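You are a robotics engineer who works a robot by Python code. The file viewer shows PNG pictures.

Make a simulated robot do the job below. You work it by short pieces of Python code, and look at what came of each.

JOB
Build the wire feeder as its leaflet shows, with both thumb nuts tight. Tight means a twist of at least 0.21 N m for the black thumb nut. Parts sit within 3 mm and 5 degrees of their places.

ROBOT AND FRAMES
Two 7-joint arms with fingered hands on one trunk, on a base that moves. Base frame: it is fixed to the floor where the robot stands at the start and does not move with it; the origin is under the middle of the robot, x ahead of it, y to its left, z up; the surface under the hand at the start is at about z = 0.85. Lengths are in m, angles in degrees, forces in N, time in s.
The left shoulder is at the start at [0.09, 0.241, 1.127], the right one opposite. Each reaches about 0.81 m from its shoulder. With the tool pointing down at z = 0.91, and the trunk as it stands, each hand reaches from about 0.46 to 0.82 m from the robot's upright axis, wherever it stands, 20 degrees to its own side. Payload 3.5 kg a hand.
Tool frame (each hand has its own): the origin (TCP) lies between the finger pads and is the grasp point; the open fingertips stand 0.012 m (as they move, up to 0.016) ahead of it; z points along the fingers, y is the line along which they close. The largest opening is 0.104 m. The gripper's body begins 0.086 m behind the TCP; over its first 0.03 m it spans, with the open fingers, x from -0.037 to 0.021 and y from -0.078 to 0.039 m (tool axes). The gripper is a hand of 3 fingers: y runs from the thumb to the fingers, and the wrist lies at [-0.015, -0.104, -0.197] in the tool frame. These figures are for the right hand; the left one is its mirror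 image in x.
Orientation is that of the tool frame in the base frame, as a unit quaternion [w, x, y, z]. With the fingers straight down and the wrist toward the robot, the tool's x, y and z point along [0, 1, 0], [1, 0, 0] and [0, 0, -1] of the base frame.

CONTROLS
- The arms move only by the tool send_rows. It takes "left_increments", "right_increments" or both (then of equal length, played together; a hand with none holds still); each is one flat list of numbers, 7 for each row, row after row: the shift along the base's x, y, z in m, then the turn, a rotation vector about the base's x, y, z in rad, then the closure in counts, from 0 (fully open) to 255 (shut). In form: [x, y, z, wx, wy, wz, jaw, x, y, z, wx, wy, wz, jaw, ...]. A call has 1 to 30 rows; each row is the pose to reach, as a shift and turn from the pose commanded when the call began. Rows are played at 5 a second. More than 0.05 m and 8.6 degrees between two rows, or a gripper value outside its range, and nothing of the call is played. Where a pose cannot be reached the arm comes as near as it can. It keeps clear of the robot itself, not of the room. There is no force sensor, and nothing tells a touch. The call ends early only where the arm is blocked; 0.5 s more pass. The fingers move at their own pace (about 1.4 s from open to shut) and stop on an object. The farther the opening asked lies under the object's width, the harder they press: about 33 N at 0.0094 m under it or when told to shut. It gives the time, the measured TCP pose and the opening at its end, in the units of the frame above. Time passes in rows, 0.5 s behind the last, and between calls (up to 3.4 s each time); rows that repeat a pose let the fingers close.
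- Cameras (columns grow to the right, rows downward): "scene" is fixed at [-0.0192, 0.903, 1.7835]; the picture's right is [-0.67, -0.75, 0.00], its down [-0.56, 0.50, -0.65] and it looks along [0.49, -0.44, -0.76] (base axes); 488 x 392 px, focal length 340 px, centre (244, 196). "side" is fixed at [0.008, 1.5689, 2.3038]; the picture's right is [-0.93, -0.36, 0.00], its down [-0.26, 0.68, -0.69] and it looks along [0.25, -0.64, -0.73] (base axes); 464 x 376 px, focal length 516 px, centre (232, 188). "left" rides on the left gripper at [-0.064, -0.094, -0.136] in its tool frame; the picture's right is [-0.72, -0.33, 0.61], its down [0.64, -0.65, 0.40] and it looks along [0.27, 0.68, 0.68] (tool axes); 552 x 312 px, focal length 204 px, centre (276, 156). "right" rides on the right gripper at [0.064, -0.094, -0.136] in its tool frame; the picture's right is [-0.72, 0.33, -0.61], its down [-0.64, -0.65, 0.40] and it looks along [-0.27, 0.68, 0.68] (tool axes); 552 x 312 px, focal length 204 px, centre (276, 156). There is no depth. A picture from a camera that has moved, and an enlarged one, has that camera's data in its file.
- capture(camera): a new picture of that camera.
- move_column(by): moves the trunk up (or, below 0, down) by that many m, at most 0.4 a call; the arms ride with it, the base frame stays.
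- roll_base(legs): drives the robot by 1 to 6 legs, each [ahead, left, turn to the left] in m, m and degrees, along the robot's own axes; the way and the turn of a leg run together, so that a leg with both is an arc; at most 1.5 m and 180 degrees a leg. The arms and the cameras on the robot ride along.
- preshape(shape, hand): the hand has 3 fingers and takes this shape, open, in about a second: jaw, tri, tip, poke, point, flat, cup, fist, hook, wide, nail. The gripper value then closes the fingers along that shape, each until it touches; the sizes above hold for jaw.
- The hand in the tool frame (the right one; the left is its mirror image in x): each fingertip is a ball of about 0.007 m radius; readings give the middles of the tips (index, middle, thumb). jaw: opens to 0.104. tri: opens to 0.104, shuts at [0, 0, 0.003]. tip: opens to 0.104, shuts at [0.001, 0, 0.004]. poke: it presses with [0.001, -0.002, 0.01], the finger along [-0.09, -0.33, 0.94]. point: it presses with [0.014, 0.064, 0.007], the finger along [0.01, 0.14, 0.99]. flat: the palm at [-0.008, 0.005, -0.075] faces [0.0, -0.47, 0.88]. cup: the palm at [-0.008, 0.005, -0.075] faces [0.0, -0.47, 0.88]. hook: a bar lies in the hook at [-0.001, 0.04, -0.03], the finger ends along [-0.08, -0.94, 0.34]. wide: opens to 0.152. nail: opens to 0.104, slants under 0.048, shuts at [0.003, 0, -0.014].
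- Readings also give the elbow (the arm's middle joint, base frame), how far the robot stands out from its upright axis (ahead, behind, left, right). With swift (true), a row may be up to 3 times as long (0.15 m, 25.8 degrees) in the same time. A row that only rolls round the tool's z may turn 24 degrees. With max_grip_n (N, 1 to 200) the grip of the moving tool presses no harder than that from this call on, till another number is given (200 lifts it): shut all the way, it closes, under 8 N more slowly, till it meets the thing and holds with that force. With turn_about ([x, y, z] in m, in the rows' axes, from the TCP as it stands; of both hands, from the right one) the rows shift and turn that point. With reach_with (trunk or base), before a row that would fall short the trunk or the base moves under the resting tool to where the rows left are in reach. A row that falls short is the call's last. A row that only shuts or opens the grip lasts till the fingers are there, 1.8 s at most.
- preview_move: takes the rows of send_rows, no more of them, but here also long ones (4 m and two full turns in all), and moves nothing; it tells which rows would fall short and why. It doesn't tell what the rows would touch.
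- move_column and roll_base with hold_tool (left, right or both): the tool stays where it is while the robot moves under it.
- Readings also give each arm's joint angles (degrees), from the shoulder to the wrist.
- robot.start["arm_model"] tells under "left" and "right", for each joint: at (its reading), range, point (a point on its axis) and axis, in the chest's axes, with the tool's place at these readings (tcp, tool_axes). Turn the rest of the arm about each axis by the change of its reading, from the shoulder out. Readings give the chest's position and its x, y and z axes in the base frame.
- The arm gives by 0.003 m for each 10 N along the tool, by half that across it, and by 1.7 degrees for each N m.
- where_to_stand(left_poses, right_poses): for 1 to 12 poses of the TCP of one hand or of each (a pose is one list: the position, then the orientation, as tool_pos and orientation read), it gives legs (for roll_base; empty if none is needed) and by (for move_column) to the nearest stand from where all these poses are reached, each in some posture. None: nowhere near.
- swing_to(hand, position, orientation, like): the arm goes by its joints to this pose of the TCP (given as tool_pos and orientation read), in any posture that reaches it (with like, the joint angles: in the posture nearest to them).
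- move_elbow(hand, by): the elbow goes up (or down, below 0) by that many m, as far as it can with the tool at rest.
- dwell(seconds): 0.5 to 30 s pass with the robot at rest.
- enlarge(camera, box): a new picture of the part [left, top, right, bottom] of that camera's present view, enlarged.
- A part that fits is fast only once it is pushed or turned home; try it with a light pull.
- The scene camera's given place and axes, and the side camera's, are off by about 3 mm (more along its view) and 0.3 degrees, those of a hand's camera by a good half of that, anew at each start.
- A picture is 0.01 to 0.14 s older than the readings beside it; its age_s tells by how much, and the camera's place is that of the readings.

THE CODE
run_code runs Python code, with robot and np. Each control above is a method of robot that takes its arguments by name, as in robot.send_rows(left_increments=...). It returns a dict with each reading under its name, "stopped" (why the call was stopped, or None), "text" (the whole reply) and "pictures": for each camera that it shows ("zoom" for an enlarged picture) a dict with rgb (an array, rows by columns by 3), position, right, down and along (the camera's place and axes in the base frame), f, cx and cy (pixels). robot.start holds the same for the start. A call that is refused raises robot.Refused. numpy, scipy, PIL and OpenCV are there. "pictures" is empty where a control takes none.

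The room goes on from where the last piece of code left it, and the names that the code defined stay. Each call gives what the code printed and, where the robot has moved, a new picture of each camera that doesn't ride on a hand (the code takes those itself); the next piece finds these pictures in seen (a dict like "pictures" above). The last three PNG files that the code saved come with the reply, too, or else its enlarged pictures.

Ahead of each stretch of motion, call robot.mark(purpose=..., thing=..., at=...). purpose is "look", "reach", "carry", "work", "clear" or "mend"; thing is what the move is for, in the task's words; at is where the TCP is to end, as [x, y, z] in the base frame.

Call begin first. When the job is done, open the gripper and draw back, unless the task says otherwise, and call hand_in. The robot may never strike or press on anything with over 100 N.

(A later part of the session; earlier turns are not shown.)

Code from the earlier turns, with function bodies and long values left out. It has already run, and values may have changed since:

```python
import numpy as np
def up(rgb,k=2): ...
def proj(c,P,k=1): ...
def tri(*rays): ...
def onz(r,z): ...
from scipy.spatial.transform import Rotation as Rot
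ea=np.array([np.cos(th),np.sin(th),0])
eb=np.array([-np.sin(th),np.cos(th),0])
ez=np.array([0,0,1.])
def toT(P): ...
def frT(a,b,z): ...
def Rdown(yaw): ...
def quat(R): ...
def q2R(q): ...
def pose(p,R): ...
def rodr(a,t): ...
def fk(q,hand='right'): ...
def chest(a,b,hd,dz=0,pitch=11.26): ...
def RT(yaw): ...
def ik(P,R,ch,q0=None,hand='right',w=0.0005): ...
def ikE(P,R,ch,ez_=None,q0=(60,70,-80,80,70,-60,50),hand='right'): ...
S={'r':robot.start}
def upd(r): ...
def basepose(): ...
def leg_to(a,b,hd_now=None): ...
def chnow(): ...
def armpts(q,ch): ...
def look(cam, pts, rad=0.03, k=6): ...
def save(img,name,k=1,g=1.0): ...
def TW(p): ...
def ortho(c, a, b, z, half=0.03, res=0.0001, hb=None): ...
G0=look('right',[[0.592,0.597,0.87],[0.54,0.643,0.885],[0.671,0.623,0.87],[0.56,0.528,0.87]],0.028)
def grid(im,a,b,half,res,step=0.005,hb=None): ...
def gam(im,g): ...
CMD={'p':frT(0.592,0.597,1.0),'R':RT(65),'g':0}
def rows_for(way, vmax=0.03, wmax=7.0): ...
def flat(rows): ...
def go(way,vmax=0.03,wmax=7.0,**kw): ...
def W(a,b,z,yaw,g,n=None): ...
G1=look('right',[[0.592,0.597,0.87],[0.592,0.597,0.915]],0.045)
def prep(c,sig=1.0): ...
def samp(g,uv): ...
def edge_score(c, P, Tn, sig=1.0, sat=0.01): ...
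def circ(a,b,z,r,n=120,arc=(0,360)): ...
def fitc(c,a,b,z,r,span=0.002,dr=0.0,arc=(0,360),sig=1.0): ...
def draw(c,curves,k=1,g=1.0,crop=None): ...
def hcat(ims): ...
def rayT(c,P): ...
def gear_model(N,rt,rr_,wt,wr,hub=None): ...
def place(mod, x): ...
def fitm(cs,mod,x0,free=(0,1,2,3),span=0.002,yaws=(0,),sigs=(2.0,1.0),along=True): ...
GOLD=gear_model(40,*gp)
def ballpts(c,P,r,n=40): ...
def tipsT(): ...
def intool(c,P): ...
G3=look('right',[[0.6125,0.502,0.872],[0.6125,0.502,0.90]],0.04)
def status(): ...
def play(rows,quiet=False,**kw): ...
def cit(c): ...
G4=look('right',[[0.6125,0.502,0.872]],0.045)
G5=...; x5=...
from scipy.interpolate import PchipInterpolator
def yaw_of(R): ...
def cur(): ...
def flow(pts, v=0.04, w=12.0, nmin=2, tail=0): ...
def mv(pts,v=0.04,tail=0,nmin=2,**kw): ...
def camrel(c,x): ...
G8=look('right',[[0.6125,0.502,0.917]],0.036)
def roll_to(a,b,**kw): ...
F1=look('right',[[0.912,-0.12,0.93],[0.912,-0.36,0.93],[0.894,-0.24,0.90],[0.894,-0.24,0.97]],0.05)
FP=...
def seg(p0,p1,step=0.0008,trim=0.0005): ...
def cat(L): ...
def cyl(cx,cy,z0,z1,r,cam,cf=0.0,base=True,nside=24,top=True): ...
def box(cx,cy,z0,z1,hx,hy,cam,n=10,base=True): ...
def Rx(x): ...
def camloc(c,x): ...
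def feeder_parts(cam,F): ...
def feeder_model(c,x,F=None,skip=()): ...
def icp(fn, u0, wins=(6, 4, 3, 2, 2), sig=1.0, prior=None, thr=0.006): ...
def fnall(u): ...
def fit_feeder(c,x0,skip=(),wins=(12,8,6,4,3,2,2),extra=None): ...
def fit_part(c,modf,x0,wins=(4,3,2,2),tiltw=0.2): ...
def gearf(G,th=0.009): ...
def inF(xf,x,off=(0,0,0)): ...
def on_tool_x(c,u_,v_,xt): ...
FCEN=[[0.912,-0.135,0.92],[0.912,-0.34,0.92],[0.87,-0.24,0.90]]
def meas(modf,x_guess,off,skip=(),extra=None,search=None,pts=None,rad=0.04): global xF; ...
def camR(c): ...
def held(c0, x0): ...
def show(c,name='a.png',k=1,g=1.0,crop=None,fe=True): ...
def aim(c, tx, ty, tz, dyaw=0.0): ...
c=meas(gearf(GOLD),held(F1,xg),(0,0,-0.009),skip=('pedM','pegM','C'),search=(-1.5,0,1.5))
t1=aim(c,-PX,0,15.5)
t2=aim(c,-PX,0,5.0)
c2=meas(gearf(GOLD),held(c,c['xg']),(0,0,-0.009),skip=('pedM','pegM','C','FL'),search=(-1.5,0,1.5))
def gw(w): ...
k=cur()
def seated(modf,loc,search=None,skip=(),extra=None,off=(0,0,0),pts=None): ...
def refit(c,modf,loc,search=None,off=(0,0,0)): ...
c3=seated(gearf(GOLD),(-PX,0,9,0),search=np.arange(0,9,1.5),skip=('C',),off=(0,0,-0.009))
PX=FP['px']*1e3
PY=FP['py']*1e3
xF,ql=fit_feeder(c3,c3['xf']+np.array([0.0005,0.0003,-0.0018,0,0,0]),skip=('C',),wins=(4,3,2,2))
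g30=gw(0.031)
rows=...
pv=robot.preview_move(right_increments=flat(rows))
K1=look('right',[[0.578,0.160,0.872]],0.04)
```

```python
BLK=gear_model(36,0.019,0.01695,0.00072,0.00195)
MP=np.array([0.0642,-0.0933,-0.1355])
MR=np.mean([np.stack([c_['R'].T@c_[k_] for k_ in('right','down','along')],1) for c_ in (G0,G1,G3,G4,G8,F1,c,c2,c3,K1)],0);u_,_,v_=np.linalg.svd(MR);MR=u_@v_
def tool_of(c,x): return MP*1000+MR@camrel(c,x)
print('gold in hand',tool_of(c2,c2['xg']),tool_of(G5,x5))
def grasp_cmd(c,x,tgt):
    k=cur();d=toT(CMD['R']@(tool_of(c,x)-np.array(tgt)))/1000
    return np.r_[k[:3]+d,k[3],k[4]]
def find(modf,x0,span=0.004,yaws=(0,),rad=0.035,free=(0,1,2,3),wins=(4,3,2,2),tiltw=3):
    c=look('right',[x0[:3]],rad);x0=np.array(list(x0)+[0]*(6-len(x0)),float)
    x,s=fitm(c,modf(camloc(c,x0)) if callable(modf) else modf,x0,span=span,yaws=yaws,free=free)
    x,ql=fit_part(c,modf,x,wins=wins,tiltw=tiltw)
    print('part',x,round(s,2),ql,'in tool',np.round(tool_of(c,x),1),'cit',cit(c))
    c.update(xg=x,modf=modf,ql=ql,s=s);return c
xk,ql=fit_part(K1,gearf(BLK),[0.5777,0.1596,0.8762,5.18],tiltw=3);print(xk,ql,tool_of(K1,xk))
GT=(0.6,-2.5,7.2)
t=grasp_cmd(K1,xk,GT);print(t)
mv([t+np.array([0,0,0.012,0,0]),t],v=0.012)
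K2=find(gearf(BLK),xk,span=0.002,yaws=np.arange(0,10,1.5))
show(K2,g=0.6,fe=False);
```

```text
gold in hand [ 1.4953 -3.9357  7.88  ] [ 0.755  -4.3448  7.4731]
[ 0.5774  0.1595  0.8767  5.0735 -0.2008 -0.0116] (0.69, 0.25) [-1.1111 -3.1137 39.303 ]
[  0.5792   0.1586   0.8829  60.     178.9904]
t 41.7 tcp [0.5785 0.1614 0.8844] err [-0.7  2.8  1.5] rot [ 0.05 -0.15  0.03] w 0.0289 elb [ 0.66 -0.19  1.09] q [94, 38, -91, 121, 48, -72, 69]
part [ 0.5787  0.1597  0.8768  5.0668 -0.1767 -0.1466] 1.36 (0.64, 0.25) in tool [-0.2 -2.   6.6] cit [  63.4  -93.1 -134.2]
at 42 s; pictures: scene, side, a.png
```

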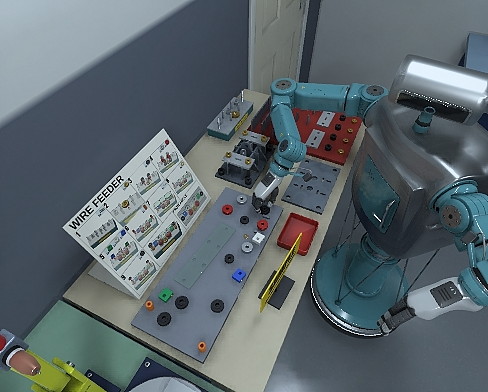

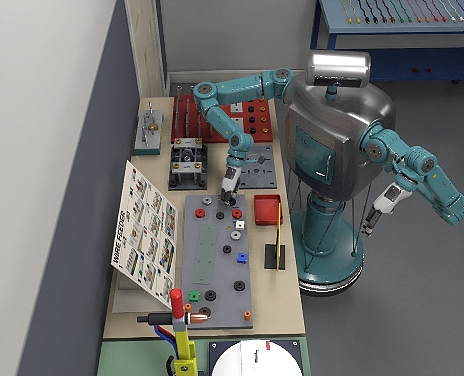

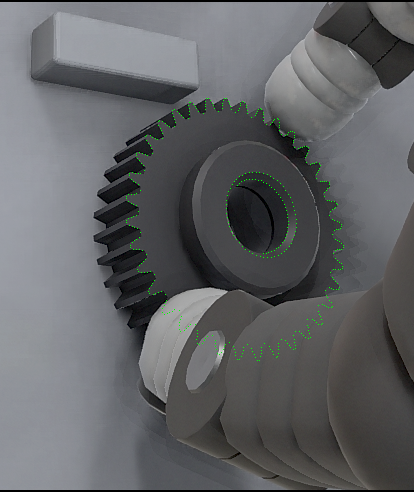

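```python
k=cur();k[2]+=0.0008
go([W(*k[:4],255,1),W(*k[:4],255,4)],max_grip_n=12)
robot.mark(purpose='carry',thing='black gear',at=frT(0.894,-0.207,0.913).tolist())
mv([(k[0],k[1],0.915,k[3],255)],v=0.012)
K3=find(gearf(BLK),K2['xg']+np.array([0,0,0.031,0,0,0]),span=0.004,yaws=np.arange(0,10,1.5),tiltw=0.2)
show(K3,g=0.6,fe=False);
```

```text
t 43.3 tcp [0.58   0.1613 0.8854] err [0.9 2.7 1.7] rot [ 0.36 -0.31  0.03] w 0.0171 elb [ 0.66 -0.19  1.09] q [95, 38, -91, 121, 48, -72, 69]
t 44.8 tcp [0.579  0.1612 0.9136] err [-0.2  2.6 -1.4] rot [ 0.1  -0.31  0.03] w 0.0003 elb [ 0.67 -0.19  1.11] q [98, 38, -89, 121, 53, -74, 68]
part [ 0.5765  0.1545  0.9108  5.706  -0.8264  0.9005] 0.27 (0.12, 0.55) in tool [-0.9 -6.6  2.5] cit [  63.4  -93.6 -135.6]
at 45 s; pictures: scene, side, a.png
```

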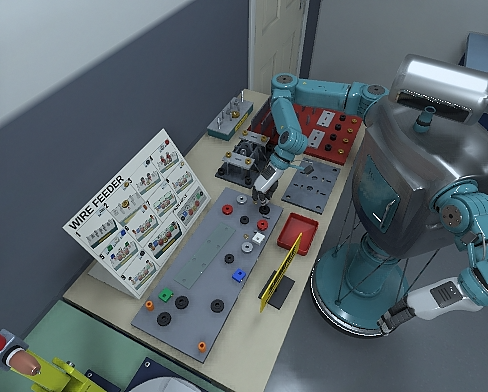

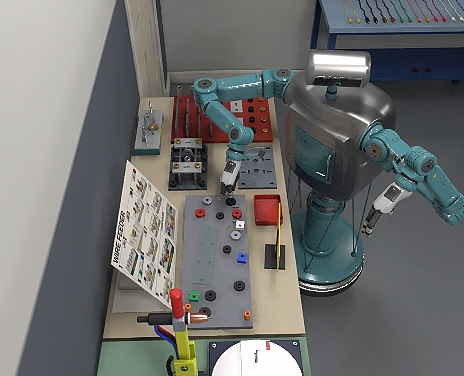

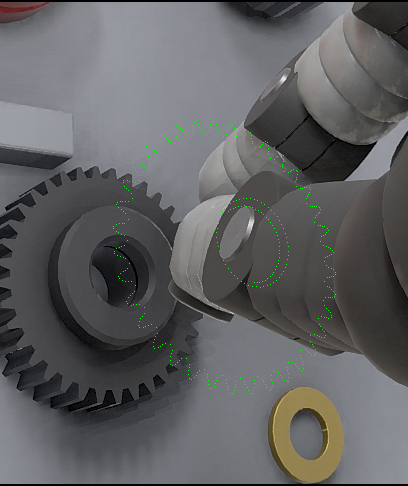

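```python
robot.mark(purpose='mend',thing='black gear',at=frT(0.578,0.160,0.875).tolist())
r=upd(robot.preshape(shape='nail',hand='right'));CMD['g']=0;print(r['right_fingertips'],r['right_width'])
k=cur()
r=go([W(*k[:4],gw(0.032),1)]);print(r['right_fingertips'])
K4=find(gearf(BLK),K2['xg'],span=0.004,yaws=np.arange(0,10,1.5),rad=0.03)
N1=look('right',[toT(K4['tcp']),toT(K4['tcp'])+np.array([0,0,0.03])],0.05)
H1=look('scene',[toT(K4['tcp'])+np.array([0,0,0.01])],0.06);H2=look('side',[toT(K4['tcp'])+np.array([0,0,0.01])],0.06)
save(draw(N1,[ballpts(N1,t,0.007) for t in tipsT()],1,0.7),'a.png');save(hcat([up(H1['rgb'],2.5),up(H2['rgb'],2.5)]),'b.png')
```

```text
[[0.0011, 0.0515, 0.0058], [-0.0095, -0.0041, -0.0476], [0.0, -0.0549, 0.0032]] 0.0951
t 48.1 tcp [0.5789 0.1613 0.9138] err [-0.2  2.6 -1.2] rot [ 0.26 -0.25  0.03] w 0.032 elb [ 0.67 -0.19  1.11] q [98, 38, -89, 121, 53, -74, 68]
[[0.0012, 0.021, -0.0138], [-0.0085, -0.0039, -0.0479], [0.0018, -0.0238, -0.0161]]
part [ 0.5775  0.1587  0.875   5.8467 -0.2255  0.0663] 1.74 (0.79, 0.25) in tool [ 0.2 -2.6 38.4] cit [  63.6  -93.4 -135.5]
at 48 s; pictures: scene, side, a.png, b.png
```

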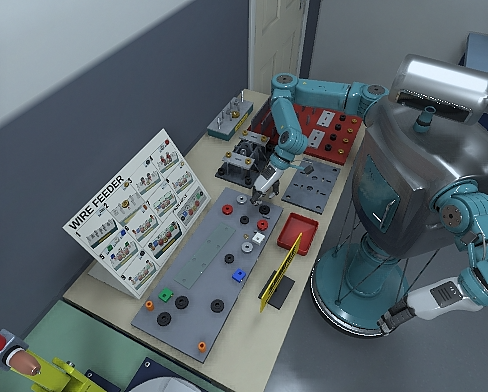

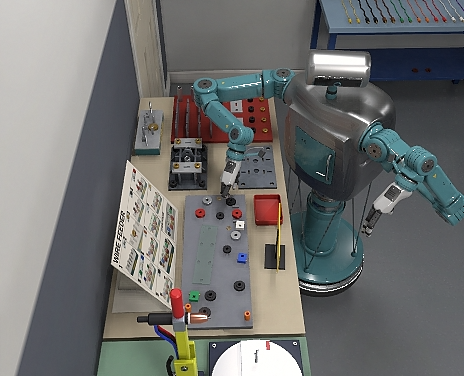

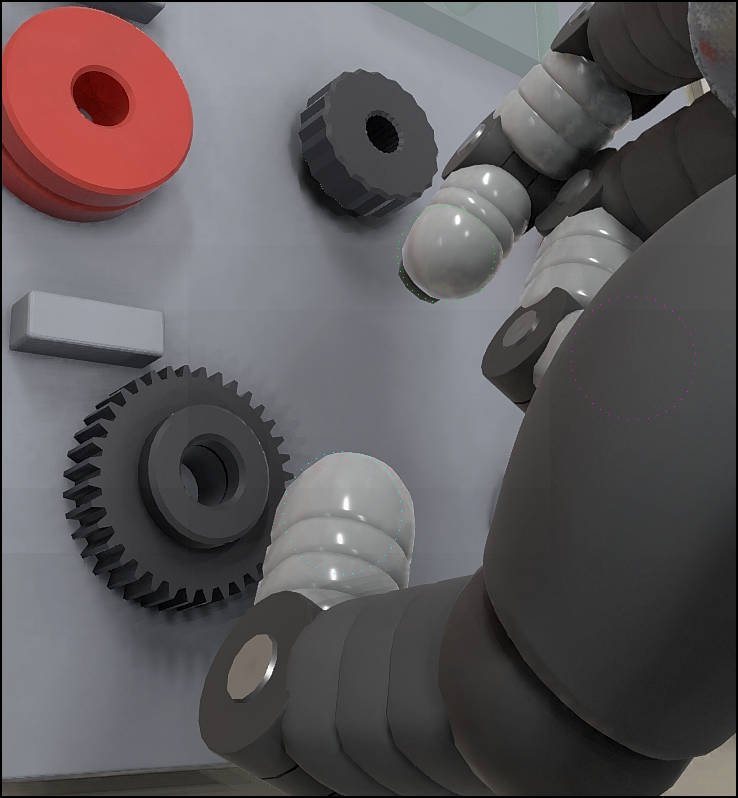

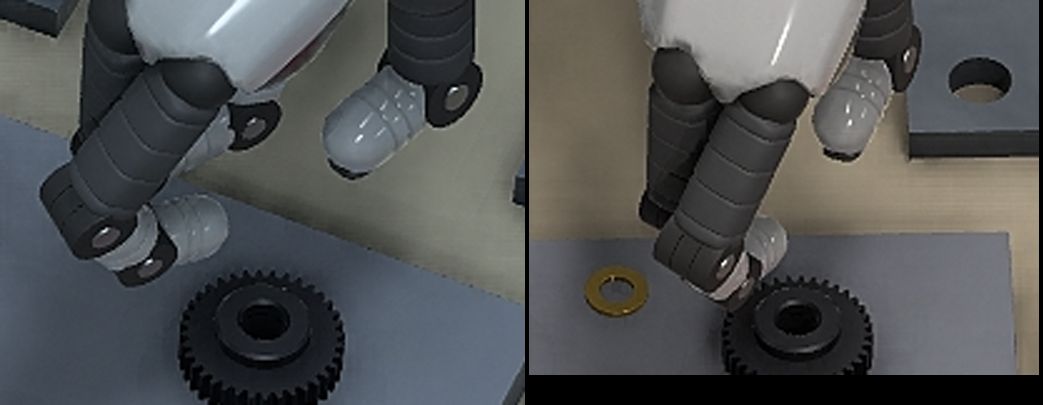

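```python
iD=on_tool_x(N1,472,143,0.0085);iP=on_tool_x(N1,574,20,0.009);tI=on_tool_x(N1,250,665,0.0105);mD=on_tool_x(N1,520,327,-0.002);mP=on_tool_x(N1,575,185,-0.003)
print(iD,iP,tI,mD,mP,'index nail',on_tool_x(N1,418,291,0.001))
def capsules_nail(gap=22):
    s=(32-gap)/2
    i=[np.array([1.2,21-s,-13.8]),np.array([1,iD[1]-s,iD[2]]),np.array([1,iP[1]-s*0.8,iP[2]]),np.array([3,35,-70.])]
    t=[np.array([1.8,-23.8+s,-16]),np.array([1.5,tI[1]+s,tI[2]]),np.array([2,-40,-60.])]
    m=[np.array([-9,-4,-48.]),np.array([-10,mD[1],mD[2]]),np.array([-12,mP[1],mP[2]])]
    return [(i[0],i[1],8),(i[1],i[2],9),(i[2],i[3],9.5),(t[0],t[1],9),(t[1],t[2],11),(m[0],m[1],8),(m[1],m[2],9)]
def obstacles(placed=()):
    F={k:v*1e3 for k,v in FP.items()};o=[]
    for nm,sx,sy in [('NL',-1,1),('NR',-1,-1),('FL',1,1),('FR',1,-1)]:
        o.append((nm,'c',sx*F['px'],sy*F['py'],5,F['ph']))
        if 'g'+nm in placed:o+= [('g'+nm,'c',sx*F['px'],sy*F['py'],19,9),('h'+nm,'c',sx*F['px'],sy*F['py'],11,14)]
        if 'r'+nm in placed:o+= [('r'+nm,'c',sx*F['px'],sy*F['py'],17.8,27)]
    o+=[('gold','c',-F['px'],0,21,9),('goldhub','c',-F['px'],0,11,14)]
    for s in (1,-1): o.append(('stud','c',0,s*F['sy'],4,F['sh']))
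    for nm,s in (('L',1),('M',0),('R',-1)): o+=[('ped'+nm,'b',F['gx'],s*F['gy'],F['pw'],F['pz']),('peg'+nm,'b',F['gx'],s*F['gy'],F['gw'],F['gz'])]
    return o
def clear(caps,tcp,yaw,obs,ign=()):
    R=np.stack([toT(RT(yaw)[:,i]) for i in range(3)],1);best=(1e9,'')
    for p0,p1,rad in caps:
        P=np.asarray(tcp)+(p0+np.linspace(0,1,12)[:,None]*(p1-p0))@R.T
        for nm,ty,x,y,w,h in obs:
            if nm in ign: continue
            dh=np.maximum(np.hypot(P[:,0]-x,P[:,1]-y)-w,0) if ty=='c' else np.hypot(np.maximum(abs(P[:,0]-x)-w,0),np.maximum(abs(P[:,1]-y)-w,0))
            d=(np.hypot(dh,np.maximum(P[:,2]-h,0))-rad).min()
            if d<best[0]:best=(round(float(d),1),nm)
    return best
for nm,x,y,pl in [('NL',-PX,PY,()),('NR',-PX,-PY,('gNL',)),('FL',PX,PY,('gNL','gNR')),('FR',PX,-PY,('gNL','gNR','gFL'))]:
    for h in (1,5,10,17):
        o=[]
        for yaw in range(-60,91,3):
            d=min(clear(capsules_nail(g_),(x+1.5*np.cos(np.radians(yaw)),y+1.5*np.sin(np.radians(yaw)),h+9-6.5),yaw,obstacles(pl),(nm,))[0] for g_ in (22,28))
            if d>1.0:o.append((yaw,d))
        print(nm,h,o)
```

```text
[  8.5  33.5 -22.1] [  9.   50.9 -37.9] [ 10.5 -49.6 -27.3] [ -2.    1.3 -33.7] [ -3.   28.5 -33.8] index nail [ 1.  15.7 -9.8]
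NL 1 [(-42, 1.8), (-39, 3.1), (-36, 4.5), (-33, 4.9), (-30, 3.3), (-27, 1.6), (60, 2.1), (63, 1.8), (66, 1.6), (69, 1.5), (72, 1.1)]
NL 5 [(-60, 3.2), (-57, 2.4), (-54, 2.0), (-51, 2.0), (-48, 2.4), (-45, 3.2), (-42, 4.2), (-39, 5.4), (-36, 6.5), (-33, 4.9), (-30, 3.3), (-27, 1.6), (48, 2.0), (51, 2.4), (54, 2.7), (57, 3.4), (60, 4.4), (63, 5.7), (66, 5.6), (69, 5.0), (72, 4.4), (75, 3.9), (78, 3.5), (81, 3.1), (84, 2.9), (87, 2.7), (90, 2.5)]
NL 10 [(-60, 6.5), (-57, 5.9), (-54, 5.7), (-51, 5.7), (-48, 6.0), (-45, 6.5), (-42, 7.3), (-39, 8.1), (-36, 6.5), (-33, 4.9), (-30, 3.3), (-27, 1.6), (39, 1.1), (42, 2.1), (45, 3.2), (48, 4.3), (51, 5.4), (54, 6.4), (57, 6.9), (60, 7.6), (63, 8.6), (66, 9.6), (69, 9.1), (72, 8.6), (75, 8.2), (78, 7.9), (81, 7.6), (84, 7.4), (87, 7.2), (90, 7.1)]
NL 17 [(-60, 11.6), (-57, 11.2), (-54, 11.0), (-51, 11.0), (-48, 11.2), (-45, 11.5), (-42, 10.0), (-39, 8.4), (-36, 6.9), (-33, 5.3), (-30, 3.8), (-27, 2.1), (24, 2.4), (27, 4.1), (30, 5.7), (33, 6.3), (36, 6.7), (39, 7.3), (42, 7.9), (45, 8.6), (48, 9.4), (51, 10.2), (54, 11.0), (57, 11.8), (60, 12.5), (63, 11.5), (66, 10.2), (69, 9.2), (72, 8.6), (75, 8.5), (78, 8.8), (81, 9.6), (84, 10.8), (87, 12.3), (90, 13.6)]
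NR 1 [(-45, 1.3), (-42, 2.6), (-39, 3.7), (-36, 4.4), (-33, 4.9), (-30, 3.3), (-27, 1.6)]
NR 5 [(-60, 3.4), (-57, 2.7), (-54, 2.4), (-51, 2.5), (-48, 3.0), (-45, 3.8), (-42, 5.0), (-39, 6.2), (-36, 6.5), (-33, 4.9), (-30, 3.3), (-27, 1.6), (48, 2.0), (51, 2.0), (54, 2.4), (57, 3.2), (60, 4.3), (63, 4.3), (66, 3.8), (69, 3.3), (72, 2.8), (75, 2.4), (78, 2.2), (81, 2.0), (84, 1.9), (87, 1.8), (90, 1.9)]
NR 10 [(-60, 6.8), (-57, 6.4), (-54, 6.2), (-51, 6.2), (-48, 6.6), (-45, 7.2), (-42, 8.1), (-39, 8.1), (-36, 6.5), (-33, 4.9), (-30, 3.3), (-27, 1.6), (39, 1.1), (42, 2.1), (45, 3.2), (48, 4.3), (51, 5.4), (54, 6.0), (57, 6.6), (60, 7.4), (63, 7.9), (66, 7.5), (69, 7.1), (72, 6.7), (75, 6.5), (78, 6.3), (81, 6.1), (84, 6.1), (87, 6.0), (90, 6.1)]
NR 17 [(-60, 11.9), (-57, 11.6), (-54, 11.4), (-51, 11.5), (-48, 11.8), (-45, 11.5), (-42, 10.0), (-39, 8.4), (-36, 6.9), (-33, 5.3), (-30, 3.8), (-27, 2.1), (24, 2.4), (27, 4.1), (30, 5.7), (33, 6.3), (36, 6.7), (39, 7.3), (42, 7.9), (45, 8.6), (48, 9.4), (51, 10.2), (54, 11.0), (57, 11.7), (60, 12.3), (63, 13.0), (66, 13.5), (69, 13.2), (72, 12.9), (75, 12.8), (78, 12.6), (81, 12.5), (84, 12.5), (87, 12.4), (90, 12.5)]
FL 1 [(-57, 1.6), (-54, 2.4), (-51, 3.1), (-48, 4.0), (-45, 4.9), (-42, 4.3), (-39, 3.7), (-36, 3.1), (-33, 2.7), (-30, 2.3), (-27, 2.0), (-24, 1.7), (30, 1.2), (33, 1.7), (36, 1.9), (39, 2.1), (42, 2.5), (45, 3.0), (48, 3.5), (51, 4.1), (54, 3.7), (57, 2.8), (60, 2.1)]
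FL 5 [(-57, 2.3), (-54, 3.9), (-51, 5.5), (-48, 6.9), (-45, 7.7), (-42, 7.6), (-39, 7.2), (-36, 6.7), (-33, 6.4), (-30, 5.9), (-27, 4.3), (-24, 2.5), (30, 2.6), (33, 4.3), (36, 5.4), (39, 6.0), (42, 6.2), (45, 6.6), (48, 7.0), (51, 7.5), (54, 6.5), (57, 4.8), (60, 3.2), (63, 1.7)]
FL 10 [(-60, 3.5), (-57, 4.7), (-54, 5.9), (-51, 7.2), (-48, 8.5), (-45, 9.9), (-42, 11.2), (-39, 10.7), (-36, 9.2), (-33, 7.6), (-30, 5.9), (-27, 4.3), (-24, 2.5), (30, 2.6), (33, 4.3), (36, 5.8), (39, 7.3), (42, 8.8), (45, 10.2), (48, 11.0), (51, 9.5), (54, 8.1), (57, 6.8), (60, 5.4), (63, 4.1), (66, 2.9), (69, 1.9)]
FL 17 [(-60, 8.6), (-57, 9.4), (-54, 10.2), (-51, 11.1), (-48, 12.2), (-45, 13.1), (-42, 12.2), (-39, 10.8), (-36, 9.3), (-33, 7.7), (-30, 6.2), (-27, 4.5), (-24, 2.9), (-21, 1.2), (27, 1.2), (30, 2.8), (33, 4.3), (36, 5.9), (39, 7.3), (42, 8.8), (45, 10.2), (48, 11.5), (51, 12.7), (54, 11.9), (57, 10.9), (60, 10.0), (63, 9.1), (66, 8.3), (69, 7.6), (72, 7.1), (75, 6.7), (78, 6.5), (81, 6.4), (84, 6.3), (87, 6.2), (90, 6.2)]
FR 1 [(-57, 1.1), (-54, 1.8), (-51, 2.5), (-48, 3.3), (-45, 4.3), (-42, 4.3), (-39, 3.7), (-36, 3.1), (-33, 2.7), (-30, 2.3), (-27, 2.0), (-24, 1.7), (30, 1.2), (33, 1.7), (36, 1.9), (39, 2.1), (42, 2.5), (45, 3.0), (48, 3.5), (51, 4.1), (54, 4.3), (57, 3.3), (60, 2.5), (63, 1.2)]
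FR 5 [(-57, 1.7), (-54, 3.3), (-51, 4.9), (-48, 6.3), (-45, 7.0), (-42, 7.6), (-39, 7.2), (-36, 6.7), (-33, 6.4), (-30, 5.9), (-27, 4.3), (-24, 2.5), (30, 2.6), (33, 4.3), (36, 5.4), (39, 6.0), (42, 6.2), (45, 6.6), (48, 7.0), (51, 7.5), (54, 7.1), (57, 5.5), (60, 3.8), (63, 2.1)]
FR 10 [(-60, 2.9), (-57, 4.0), (-54, 5.2), (-51, 6.5), (-48, 7.8), (-45, 9.1), (-42, 10.4), (-39, 10.7), (-36, 9.2), (-33, 7.6), (-30, 5.9), (-27, 4.3), (-24, 2.5), (30, 2.6), (33, 4.3), (36, 5.8), (39, 7.3), (42, 8.8), (45, 10.2), (48, 11.5), (51, 10.2), (54, 8.8), (57, 7.4), (60, 6.0), (63, 4.7), (66, 3.4), (69, 2.4), (72, 1.5)]
FR 17 [(-60, 8.1), (-57, 8.8), (-54, 9.6), (-51, 10.5), (-48, 11.5), (-45, 12.4), (-42, 12.2), (-39, 10.8), (-36, 9.3), (-33, 7.7), (-30, 6.2), (-27, 4.5), (-24, 2.9), (-21, 1.2), (27, 1.2), (30, 2.8), (33, 4.3), (36, 5.9), (39, 7.3), (42, 8.8), (45, 10.2), (48, 11.5), (51, 12.7), (54, 12.6), (57, 11.5), (60, 10.5), (63, 9.6), (66, 8.7), (69, 8.1), (72, 7.5), (75, 7.1), (78, 6.9), (81, 6.8), (84, 6.6), (87, 6.6), (90, 6.5)]
at 48 s; pictures: none, as the robot has not moved
```

```python
GT=(1.2,-1.5,-8.2)
t=grasp_cmd(K4,K4['xg'],GT);t[4]=gw(0.028);print(t)
mv([t+np.array([0,0,0.012,0,0]),t],v=0.015);print(S['r']['right_fingertips'])
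K5=find(gearf(BLK),K4['xg'],span=0.002,yaws=np.arange(0,10,1.5),rad=0.03)
d=tool_of(K5,K5['xg'])-GT
if K5['ql'][0]>0.3 and abs(d[0])<1.5:
    r=go([W(*t[:4],255,1)],max_grip_n=5);print(r['right_fingertips'])
    K6=find(gearf(BLK),K5['xg'],span=0.002,yaws=np.arange(0,10,1.5),rad=0.03,tiltw=0.2)
    save(hcat([up(gam(K5['rgb'],0.6),1.5),up(gam(K6['rgb'],0.6),1.5)]),'a.png')
else: show(K5,g=0.6,fe=False)
```

```text
[  0.5794   0.1572   0.8684  60.     186.3462]
t 49.6 tcp [0.5794 0.1582 0.8671] err [-0.   1.1 -1.3] rot [ 0.26 -0.25  0.03] w 0.0294 elb [ 0.67 -0.19  1.08] q [92, 38, -92, 120, 46, -71, 69]
[[0.0017, 0.0221, -0.0131], [-0.0094, -0.0047, -0.0474], [0.002, -0.0215, -0.0153]]
part [ 0.5776  0.1593  0.8766  5.837  -0.1702 -0.0635] 1.48 (0.73, 0.25) in tool [ 1.4 -0.2 -8.2] cit [  64.7  -92.8 -137.1]
t 51.2 tcp [0.5784 0.1592 0.8693] err [-1.   2.   0.9] rot [ 0.26 -0.25  0.03] w 0.0173 elb [ 0.67 -0.19  1.08] q [92, 38, -92, 120, 46, -71, 69]
[[0.0027, 0.015, -0.0141], [-0.0072, -0.004, -0.0558], [0.0022, -0.017, -0.0149]]
part [ 0.5765  0.1584  0.875   6.8007 -0.0898 -0.0773] 1.28 (0.6, 0.25) in tool [ 1.4 -1.4 -7.4] cit [  63.7  -93.6 -133.9]
at 51 s; pictures: scene, side, a.png
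```

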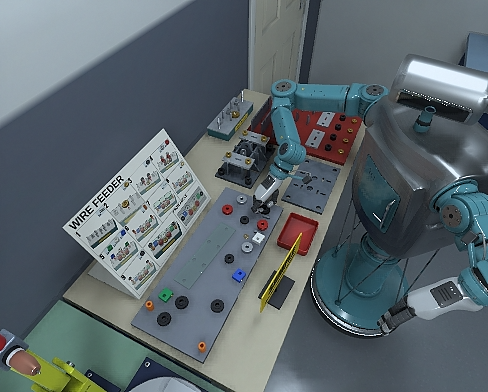

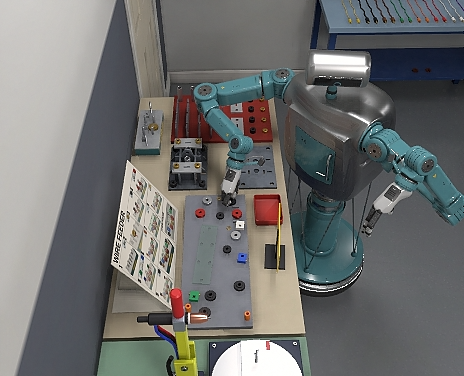

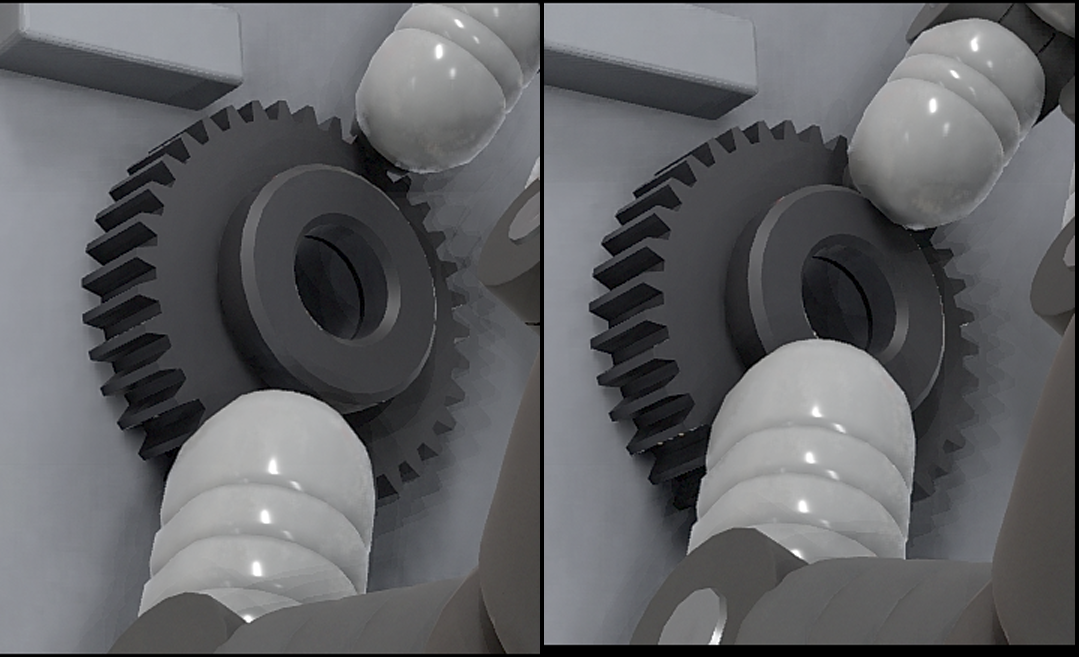

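```python
robot.mark(purpose='carry',thing='black gear',at=frT(0.894,-0.207,0.90).tolist())
k=cur()
go([W(k[0],k[1],k[2]+0.024,k[3],255,3)])
K7=find(gearf(BLK),K6['xg']+np.array([0,0,0.022,0,0,0]),span=0.004,yaws=np.arange(0,10,1.5),rad=0.03,tiltw=0.1)
H1=look('scene',[toT(K7['tcp'])+np.array([0,0,0.01])],0.05);H2=look('side',[toT(K7['tcp'])+np.array([0,0,0.01])],0.05)
save(hcat([draw(K7,[place(BLK,K7['xg'])[0]],1,0.6),up(H1['rgb'],2),up(H2['rgb'],2)]),'a.png')
```

```text
t 52.2 tcp [0.5806 0.1577 0.8926] err [1.1 0.5 0.2] rot [ 0.16 -0.2   0.03] w 0.017 elb [ 0.67 -0.19  1.1 ] q [95, 39, -90, 121, 49, -73, 68]
part [ 0.5787  0.1577  0.8937 14.0096 -2.5844 -0.5825] 0.58 (0.21, 0.66) in tool [ 0.1 -1.2 -0.5] cit [  65.7  -93.1 -136.1]
at 52 s; pictures: scene, side, a.png
```

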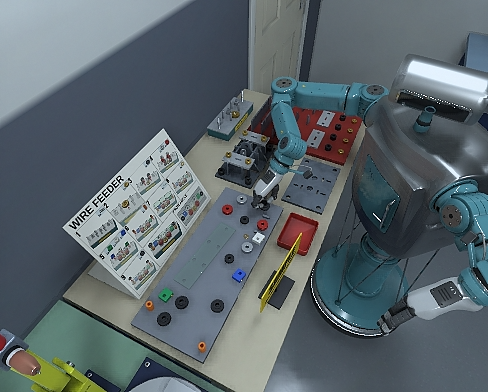

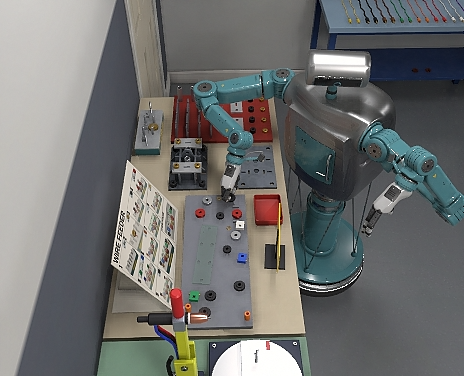

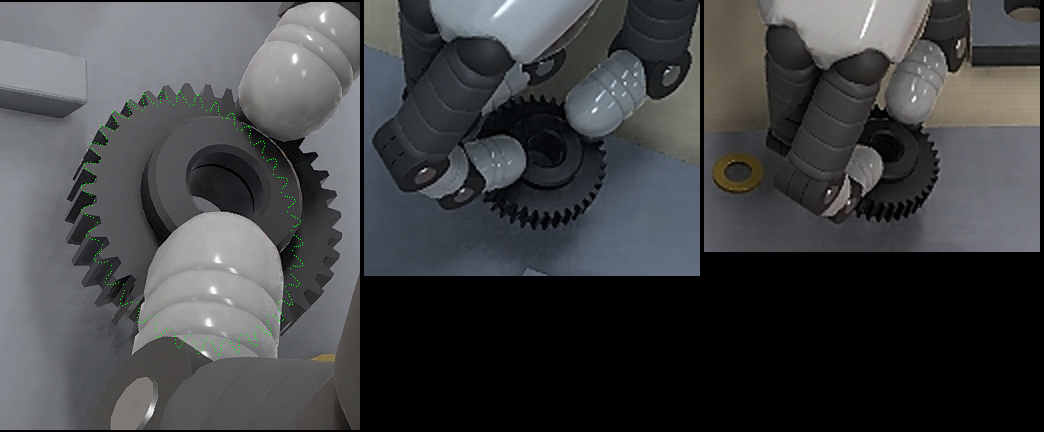

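```python
def tilt_search(c,modf,x0,tilts=np.arange(-24,25,4),span=0.005,yaws=(0,3.3,6.6)):
    m=modf(camloc(c,x0)) if callable(modf) else modf;m=(m[0][::2],m[1][::2]);res=[]
    gs=np.arange(-span,span+1e-9,0.0005);D=np.stack(np.meshgrid(gs,gs,[0.],indexing='ij'),-1).reshape(-1,1,3)
    for ta in tilts:
        for tb in tilts:
            for y in yaws:
                x=np.r_[x0[:3],y,ta,tb];P,T=place(m,x);s=edge_score(c,P[None]+D,T[None],2.0);i=s.argmax();x[:3]+=D[i,0];res.append((s[i],x))
    res.sort(key=lambda a:-a[0]);out=[]
    for s,x in res[:6]:
        x,s=fitm(c,modf(camloc(c,x)) if callable(modf) else modf,x,span=0,free=range(6));out.append((s,x))
    out.sort(key=lambda a:-a[0]);return out[0][1],out[0][0]
x,s=tilt_search(K7,gearf(BLK),K6['xg']+np.array([0.002,0,0.023,0,0,0]));x,ql=fit_part(K7,gearf(BLK),x,tiltw=0.0);print(x,s,ql,tool_of(K7,x))
print('axis in tool',K7['R'].T@TW(Rx(x)[:,2]))
save(draw(K7,[place(gearf(BLK)(camloc(K7,x)),x)[0]],2,0.6),'a.png')
```

```text
[  0.5779   0.1583   0.899    4.8001  -9.6421 -16.1085] 1.537176837247762 (0.68, 0.25) [ 1.0974 -1.0577 -5.7681]
axis in tool [ 0.3201  0.0092 -0.9473]
at 52 s; pictures: a.png
```

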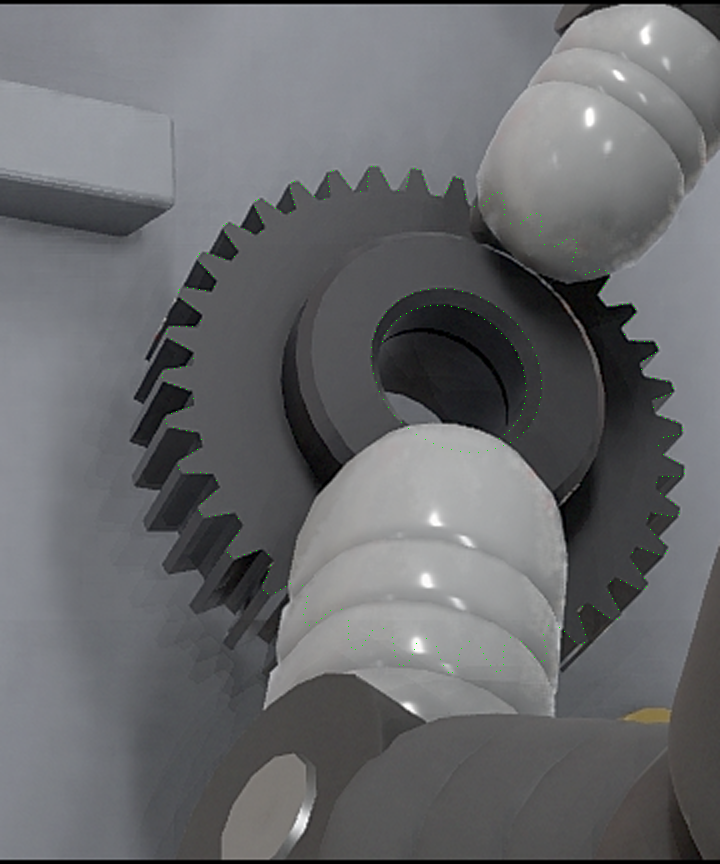

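```python
def Rtab(R): return np.stack([toT(R[:,i]) for i in range(3)],1)
def RTl(yaw,roll=0,pitch=0): return RT(yaw)@Rot.from_euler('yx',[roll,pitch],degrees=True).as_matrix()
def clearR(caps,tcp,R,obs,ign=()):
    R=Rtab(R);best=(1e9,'')
    for p0,p1,rad in caps:
        P=np.asarray(tcp)+(p0+np.linspace(0,1,12)[:,None]*(p1-p0))@R.T
        for nm,ty,x,y,w,h in obs:
            if nm in ign: continue
            dh=np.maximum(np.hypot(P[:,0]-x,P[:,1]-y)-w,0) if ty=='c' else np.hypot(np.maximum(abs(P[:,0]-x)-w,0),np.maximum(abs(P[:,1]-y)-w,0))
            d=(np.hypot(dh,np.maximum(P[:,2]-h,0))-rad).min()
            if d<best[0]:best=(round(float(d),1),nm)
    return best
K7['xg']=x;ax=K7['R'].T@TW(Rx(x)[:,2]);gt=tool_of(K7,x)
roll=np.degrees(np.arctan2(ax[0],-ax[2]));print(roll,Rtab(RTl(60,roll))@ax)
for nm,px_,py_,pl in [('NL',-PX,PY,()),('NR',-PX,-PY,())]:
    for h in (4,8,14,20):
        o=[]
        for yaw in list(range(-48,-20,6))+list(range(42,91,6)):
            R=RTl(yaw,roll);tcp=np.array([px_,py_,h+9])-Rtab(R)@gt
            o.append((yaw,)+min(clearR(capsules_nail(g_),tcp,R,obstacles(pl)) for g_ in (18,25)))
        print(nm,h,o)
ch=chnow();q=np.array(S['r']['right_joint angles'])
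for yaw in (-35,60,70,80):
    print(yaw,ikE(frT(0.894,-0.207,0.93),RTl(yaw,roll),ch,1.11,q0=q))
```

```text
18.67275996286302 [0.0046 0.0079 1.    ]
NL 4 [(-48, 2.0, 'NL'), (-42, 1.7, 'pegM'), (-36, 2.0, 'NL'), (-30, 2.0, 'NL'), (-24, 2.0, 'NL'), (42, -9.0, 'FL'), (48, -7.8, 'FL'), (54, -5.2, 'FL'), (60, -2.9, 'FL'), (66, -0.9, 'FL'), (72, 0.7, 'FL'), (78, 2.0, 'FL'), (84, 2.0, 'NL'), (90, 2.0, 'NL')]
NL 8 [(-48, 2.0, 'NL'), (-42, 2.0, 'NL'), (-36, 2.0, 'NL'), (-30, 2.0, 'NL'), (-24, 2.0, 'NL'), (42, -7.9, 'FL'), (48, -7.3, 'FL'), (54, -5.0, 'FL'), (60, -2.8, 'FL'), (66, -0.8, 'FL'), (72, 0.8, 'FL'), (78, 2.0, 'NL'), (84, 2.0, 'NL'), (90, 2.0, 'NL')]
NL 14 [(-48, 2.0, 'NL'), (-42, 2.0, 'NL'), (-36, 2.0, 'NL'), (-30, 2.0, 'NL'), (-24, 2.0, 'NL'), (42, -1.9, 'FL'), (48, -1.7, 'FL'), (54, -0.8, 'FL'), (60, 0.5, 'FL'), (66, 2.0, 'FL'), (72, 2.0, 'NL'), (78, 2.0, 'NL'), (84, 2.0, 'NL'), (90, 2.0, 'NL')]
NL 20 [(-48, 2.0, 'NL'), (-42, 2.0, 'NL'), (-36, 2.0, 'NL'), (-30, 2.0, 'NL'), (-24, 2.0, 'NL'), (42, 2.0, 'NL'), (48, 2.0, 'NL'), (54, 2.0, 'NL'), (60, 2.0, 'NL'), (66, 2.0, 'NL'), (72, 2.0, 'NL'), (78, 2.0, 'NL'), (84, 2.0, 'NL'), (90, 2.0, 'NL')]
NR 4 [(-48, 2.0, 'NR'), (-42, 2.0, 'NR'), (-36, 2.0, 'NR'), (-30, 2.0, 'NR'), (-24, 2.0, 'NR'), (42, -9.0, 'FR'), (48, -7.8, 'FR'), (54, -5.2, 'FR'), (60, -2.9, 'FR'), (66, -0.9, 'FR'), (72, 0.7, 'FR'), (78, 2.0, 'FR'), (84, 2.0, 'NR'), (90, 2.0, 'NR')]
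NR 8 [(-48, 2.0, 'NR'), (-42, 2.0, 'NR'), (-36, 2.0, 'NR'), (-30, 2.0, 'NR'), (-24, 2.0, 'NR'), (42, -7.9, 'FR'), (48, -7.3, 'FR'), (54, -5.0, 'FR'), (60, -2.8, 'FR'), (66, -0.8, 'FR'), (72, 0.8, 'FR'), (78, 2.0, 'NR'), (84, 2.0, 'NR'), (90, 2.0, 'NR')]
NR 14 [(-48, 2.0, 'NR'), (-42, 2.0, 'NR'), (-36, 2.0, 'NR'), (-30, 2.0, 'NR'), (-24, 2.0, 'NR'), (42, -1.9, 'FR'), (48, -1.7, 'FR'), (54, -0.8, 'FR'), (60, 0.5, 'FR'), (66, 2.0, 'FR'), (72, 2.0, 'NR'), (78, 2.0, 'NR'), (84, 2.0, 'NR'), (90, 2.0, 'NR')]
NR 20 [(-48, 2.0, 'NR'), (-42, 2.0, 'NR'), (-36, 2.0, 'NR'), (-30, 2.0, 'NR'), (-24, 2.0, 'NR'), (42, 2.0, 'NR'), (48, 2.0, 'NR'), (54, 2.0, 'NR'), (60, 2.0, 'NR'), (66, 2.0, 'NR'), (72, 2.0, 'NR'), (78, 2.0, 'NR'), (84, 2.0, 'NR'), (90, 2.0, 'NR')]
-35 (array([ 49.7237,  86.3717, -38.4937, 104.976 ,  48.4148, -77.0316, 102.7598]), np.float64(4.480400857501064e-07), array([ 0.5887, -0.4288,  1.1102]))
60 (array([ 88.1903,  73.4869, -71.9378,  46.9423, 122.5327, -78.3928, -44.6492]), np.float64(8.044533949157268e-07), array([ 0.6309, -0.3694,  1.1084]))
70 (array([ 91.3198,  63.8804, -68.5812,  29.0829, 117.8664, -90.9465, -58.5408]), np.float64(2.5979863630676666e-06), array([ 0.6513, -0.3233,  1.1082]))
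80 (array([ 99.7934,  54.976 , -90.7616,  11.3649, 131.0873, -98.146 , -74.6347]), np.float64(0.008446298361196453), array([ 0.6639, -0.2755,  1.1194]))
at 52 s; pictures: none, as the robot has not moved
```

```python
def ypr(R):
    # yaw, roll (about tool y), pitch (about tool x) with R = RTl(yaw, roll, pitch)
    M=RT(0).T@R;e=Rot.from_matrix(M).as_euler('yxz',degrees=True);return np.array([-e[2],e[0],e[1]])
assert np.allclose(ypr(RTl(-33,18,3)),[-33,18,3],atol=1e-6)
def cur():
    t=toT(CMD['p']);y=ypr(CMD['R']);return np.array([t[0],t[1],t[2],y[0],CMD['g'],y[1],y[2]])
def pad(p): return list(p)+[0]*(7-len(p))
def flow(pts,v=0.04,w=12.0,nmin=2,tail=0):
    P=np.vstack([cur(),np.array([pad(p) for p in pts],float)])
    P[0,3]+=360*np.round((P[1,3]-P[0,3])/360)
    d=np.maximum(np.linalg.norm(np.diff(P[:,:3],axis=0),axis=1)/v,np.linalg.norm(np.diff(P[:,[3,5,6]],axis=0),axis=1)/min(w,7.5));d=np.maximum(d,0.3)
    s=np.r_[0,np.cumsum(d)];f=PchipInterpolator(s,P,axis=0)
    n=max(nmin,int(np.ceil(s[-1]))+2)
    while True:
        vel=np.ones(n)
        if n>=4: vel[0]=0.45;vel[1]=0.85;vel[-1]=0.3;vel[-2]=0.7
        u=np.cumsum(vel)/vel.sum()*s[-1];Q=np.vstack([P[0],f(u)])
        if np.linalg.norm(np.diff(Q[:,:3],axis=0),axis=1).max()<0.048 and np.linalg.norm(np.diff(Q[:,[3,5,6]],axis=0),axis=1).max()<8.3: break
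        n+=1
    Q=np.vstack([Q[1:]]+[Q[-1:]]*tail)
    return [(frT(*q[:3]),RTl(q[3],q[5],q[6]),q[4]) for q in Q]
def lin(p,n=1,g=None):
    p=pad(p);return (frT(*p[:3]),RTl(p[3],p[5],p[6]),p[4] if g is None else g,n)
def dz(p,d): p=np.array(pad(p),float);p[2]+=d;return p
def aim(c,tx,ty,tz,dyaw=0.0,level=False):
    # command that brings the part's measured point to (tx,ty,tz) mm in the feeder, turned by dyaw and, if asked, level
    Rf=Rx(c['xf']);P0=c['xf'][:3]+Rf@c['rel'][:3]/1000;P1=c['xf'][:3]+Rf@np.array([tx,ty,tz])/1000
    D=Rot.from_euler('z',dyaw,degrees=True).as_matrix()
    if level:
        a_=Rx(c['xg'])[:,2];b_=Rf[:,2];w_=np.cross(a_,b_);D=D@Rot.from_rotvec(w_/np.linalg.norm(w_)*np.arcsin(np.linalg.norm(w_))).as_matrix()
    tc=toT(c['position'])-camR(c)@MR.T@MP
    p=toT(CMD['p'])+(P1-D@(P0-tc))-tc
    Wm=np.stack([ea,eb,ez],1);y=ypr(Wm@D@Wm.T@CMD['R'])
    return np.r_[p,y[0],CMD['g'],y[1],y[2]]
def mesh(phi_a,Na,theta,Nb): return ((theta+180)-(phi_a-theta)*Na/Nb+180/Nb)%(360/Nb)
def wrap(d,p): return (d+p/2)%p-p/2
def FW(x,y,z): return xF[:3]+Rx(xF)@np.array([x,y,z])/1000
def prev(rows):
    for i in range(0,len(rows),30):
        t=robot.preview_move(right_increments=flat(rows[:30] if len(rows)<=30 else rows[::2][:29]+rows[-1:]))['text']
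        if 'every row is in reach' not in t: print(t);raise RuntimeError('reach')
        break
    return rows
tg=FW(-PX,PY,56)
k=cur()
rows=flow([(k[0]+0.005,k[1]-0.005,0.96,52,255,3),(0.66,0.04,1.01,25,255,10),(0.85,-0.16,1.005,-22,255,roll),(tg[0],tg[1],tg[2]+0.003,-33,255,roll)],v=0.04,tail=1)
play(prev(rows))
FCEN=[[0.912,-0.135,0.92],[0.912,-0.34,0.92],[0.87,-0.24,0.90]]
c=meas(gearf(BLK),held(K7,K7['xg']),(0,0,-0.009),skip=('C','NL'),search=(-3,-1.5,0,1.5,3))
show(c,g=0.7,crop=450);
```

```text
t 56.0 tcp [ 0.8928 -0.2056  0.9529] err [-1.5  1.1 -0.3] rot [-0.   -0.28  0.11] w 0.0166 elb [ 0.59 -0.43  1.13] q [89, 88, -76, 106, 52, -76, 100]
feeder [ 0.9121 -0.244   0.8954  0.1786 -0.156   0.1409] (0.27, 0.5) cit [  64.5  -92.7 -134. ]
part in feeder [-21.84  37.25  53.91 -90.84  -0.93  -0.38] (0.2, 0.71) camrel [ -2.69  34.01 166.69]
at 56 s; pictures: scene, side, a.png
```

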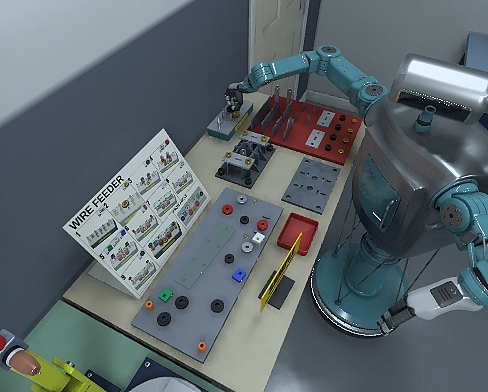

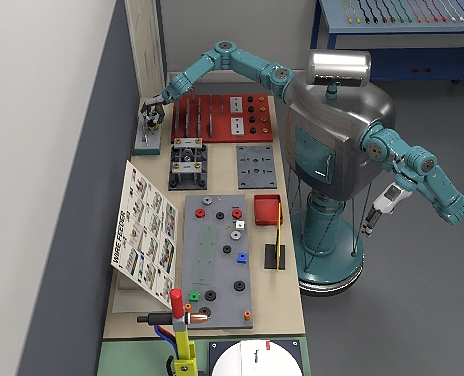

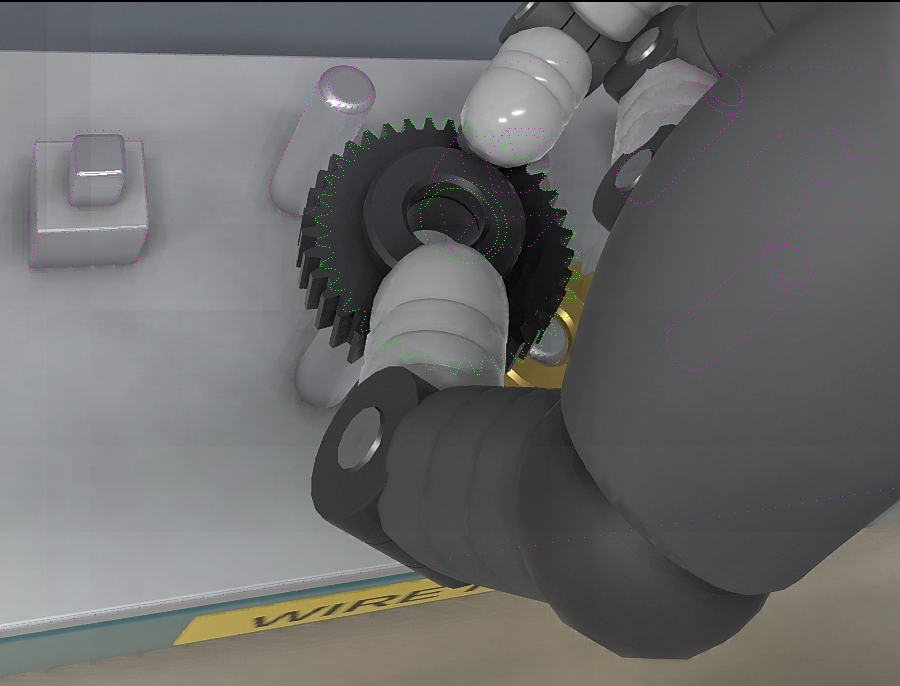

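```python
FCEN=[[0.912,-0.125,0.93],[0.912,-0.35,0.92],[0.87,-0.24,0.90],[0.955,-0.24,0.90]]
def meas(modf,x_guess,off,skip=(),extra=None,search=None,pts=None,rad=0.04,tilts=None,span=0.0015,tiltw=0.05):
    t=toT(np.array(S['r']['right_tool_pos']))
    c=look('right',(pts or FCEN)+[t],rad)
    xf,s=fitm(c,feeder_model(c,xF,skip=skip),xF,span=0.003,free=(0,1,2,3),sigs=(2.0,))
    xf,qf=fit_feeder(c,xf,skip=skip,wins=(8,6,4,3,2,2),extra=extra)
    xg=x_guess(c)
    if search is not None:
        xg,s=fitm(c,modf(camloc(c,xg)) if callable(modf) else modf,xg,span=span,yaws=search,free=range(6))
    xg,qg=fit_part(c,modf,xg,tiltw=tiltw)
    if qg[0]<0.4 and tilts is not None:
        xg,s=tilt_search(c,modf,x_guess(c),tilts=tilts,span=0.004);xg,qg=fit_part(c,modf,xg,tiltw=0)
    rel=inF(xf,xg,off)
    print('feeder',xf,qf,'cit',cit(c));print('part in feeder',np.round(rel,2),qg,'in tool',np.round(tool_of(c,xg),2))
    c.update(xf=xf,xg=xg,rel=rel,skip=skip,modf=modf,qg=qg,qf=qf);return c
c=meas(gearf(BLK),held(K7,K7['xg']),(0,0,-0.009),skip=('C','NL','NR','FR','pedR','pegR','SR','pedM','pegM'),search=(-3,-1.5,0,1.5,3),tilts=np.arange(-9,10,3))
show(c,g=0.7,crop=600);
```

```text
feeder [ 0.9121 -0.244   0.8954  0.1857 -0.1474  0.1492] (0.51, 0.49) cit [  64.5  -92.7 -134. ]
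part in feeder [-20.92  36.76  52.44   2.54  -8.56   4.05] (0.63, 0.25) in tool [ 0.46 -1.43 -5.07]
at 56 s; pictures: a.png
```

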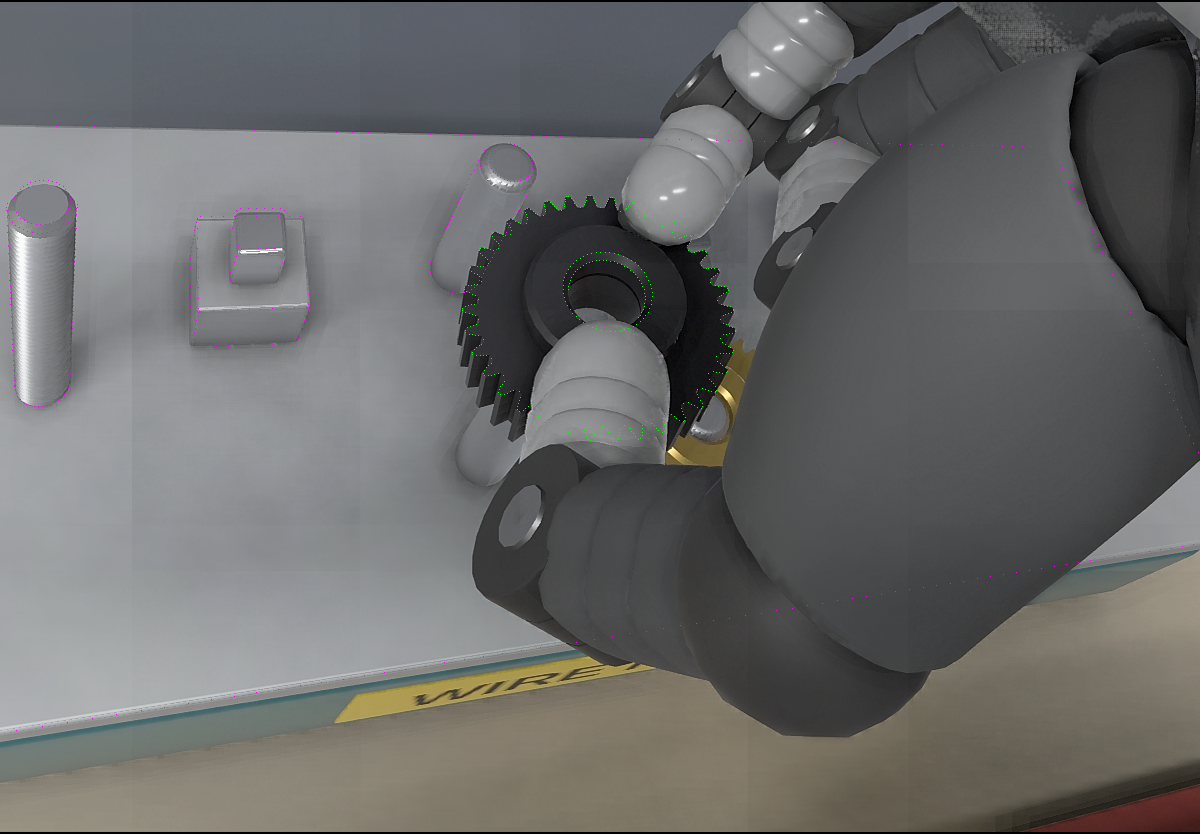

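```python
PH=FP['ph']*1e3;phg=3.15;phb=mesh(phg,40,90,36);print(PH,phb)
t1=aim(c,-PX,PY,PH+2.5,wrap(phb-c['rel'][3],10),level=True);print(t1)
go([lin(t1,3)])
SK=('C','NL','NR','FR','pedR','pegR','SR','pedM','pegM')
c2=meas(gearf(BLK),held(c,c['xg']),(0,0,-0.009),skip=SK,search=(-3,-1.5,0,1.5,3),tilts=np.arange(-9,10,3))
show(c2,g=0.7,crop=300);
```

```text
38.24511143229852 1.5
[  0.8966  -0.2059   0.9419 -33.9442 255.      28.1024   1.2992]
t 57.0 tcp [ 0.8952 -0.204   0.9413] err [-1.4  1.9 -0.6] rot [-0.1  -0.34 -0.27] w 0.0166 elb [ 0.57 -0.45  1.13] q [86, 93, -78, 108, 49, -65, 110]
feeder [ 0.9101 -0.2433  0.8968  0.1777 -0.2451  0.2021] (0.42, 0.52) cit [  65.4  -94.3 -136.2]
part in feeder [-18.08  39.17  41.41   1.53  -1.01   0.75] (0.63, 0.25) in tool [ 0.39 -1.48 -5.1 ]
at 57 s; pictures: scene, side, a.png
```

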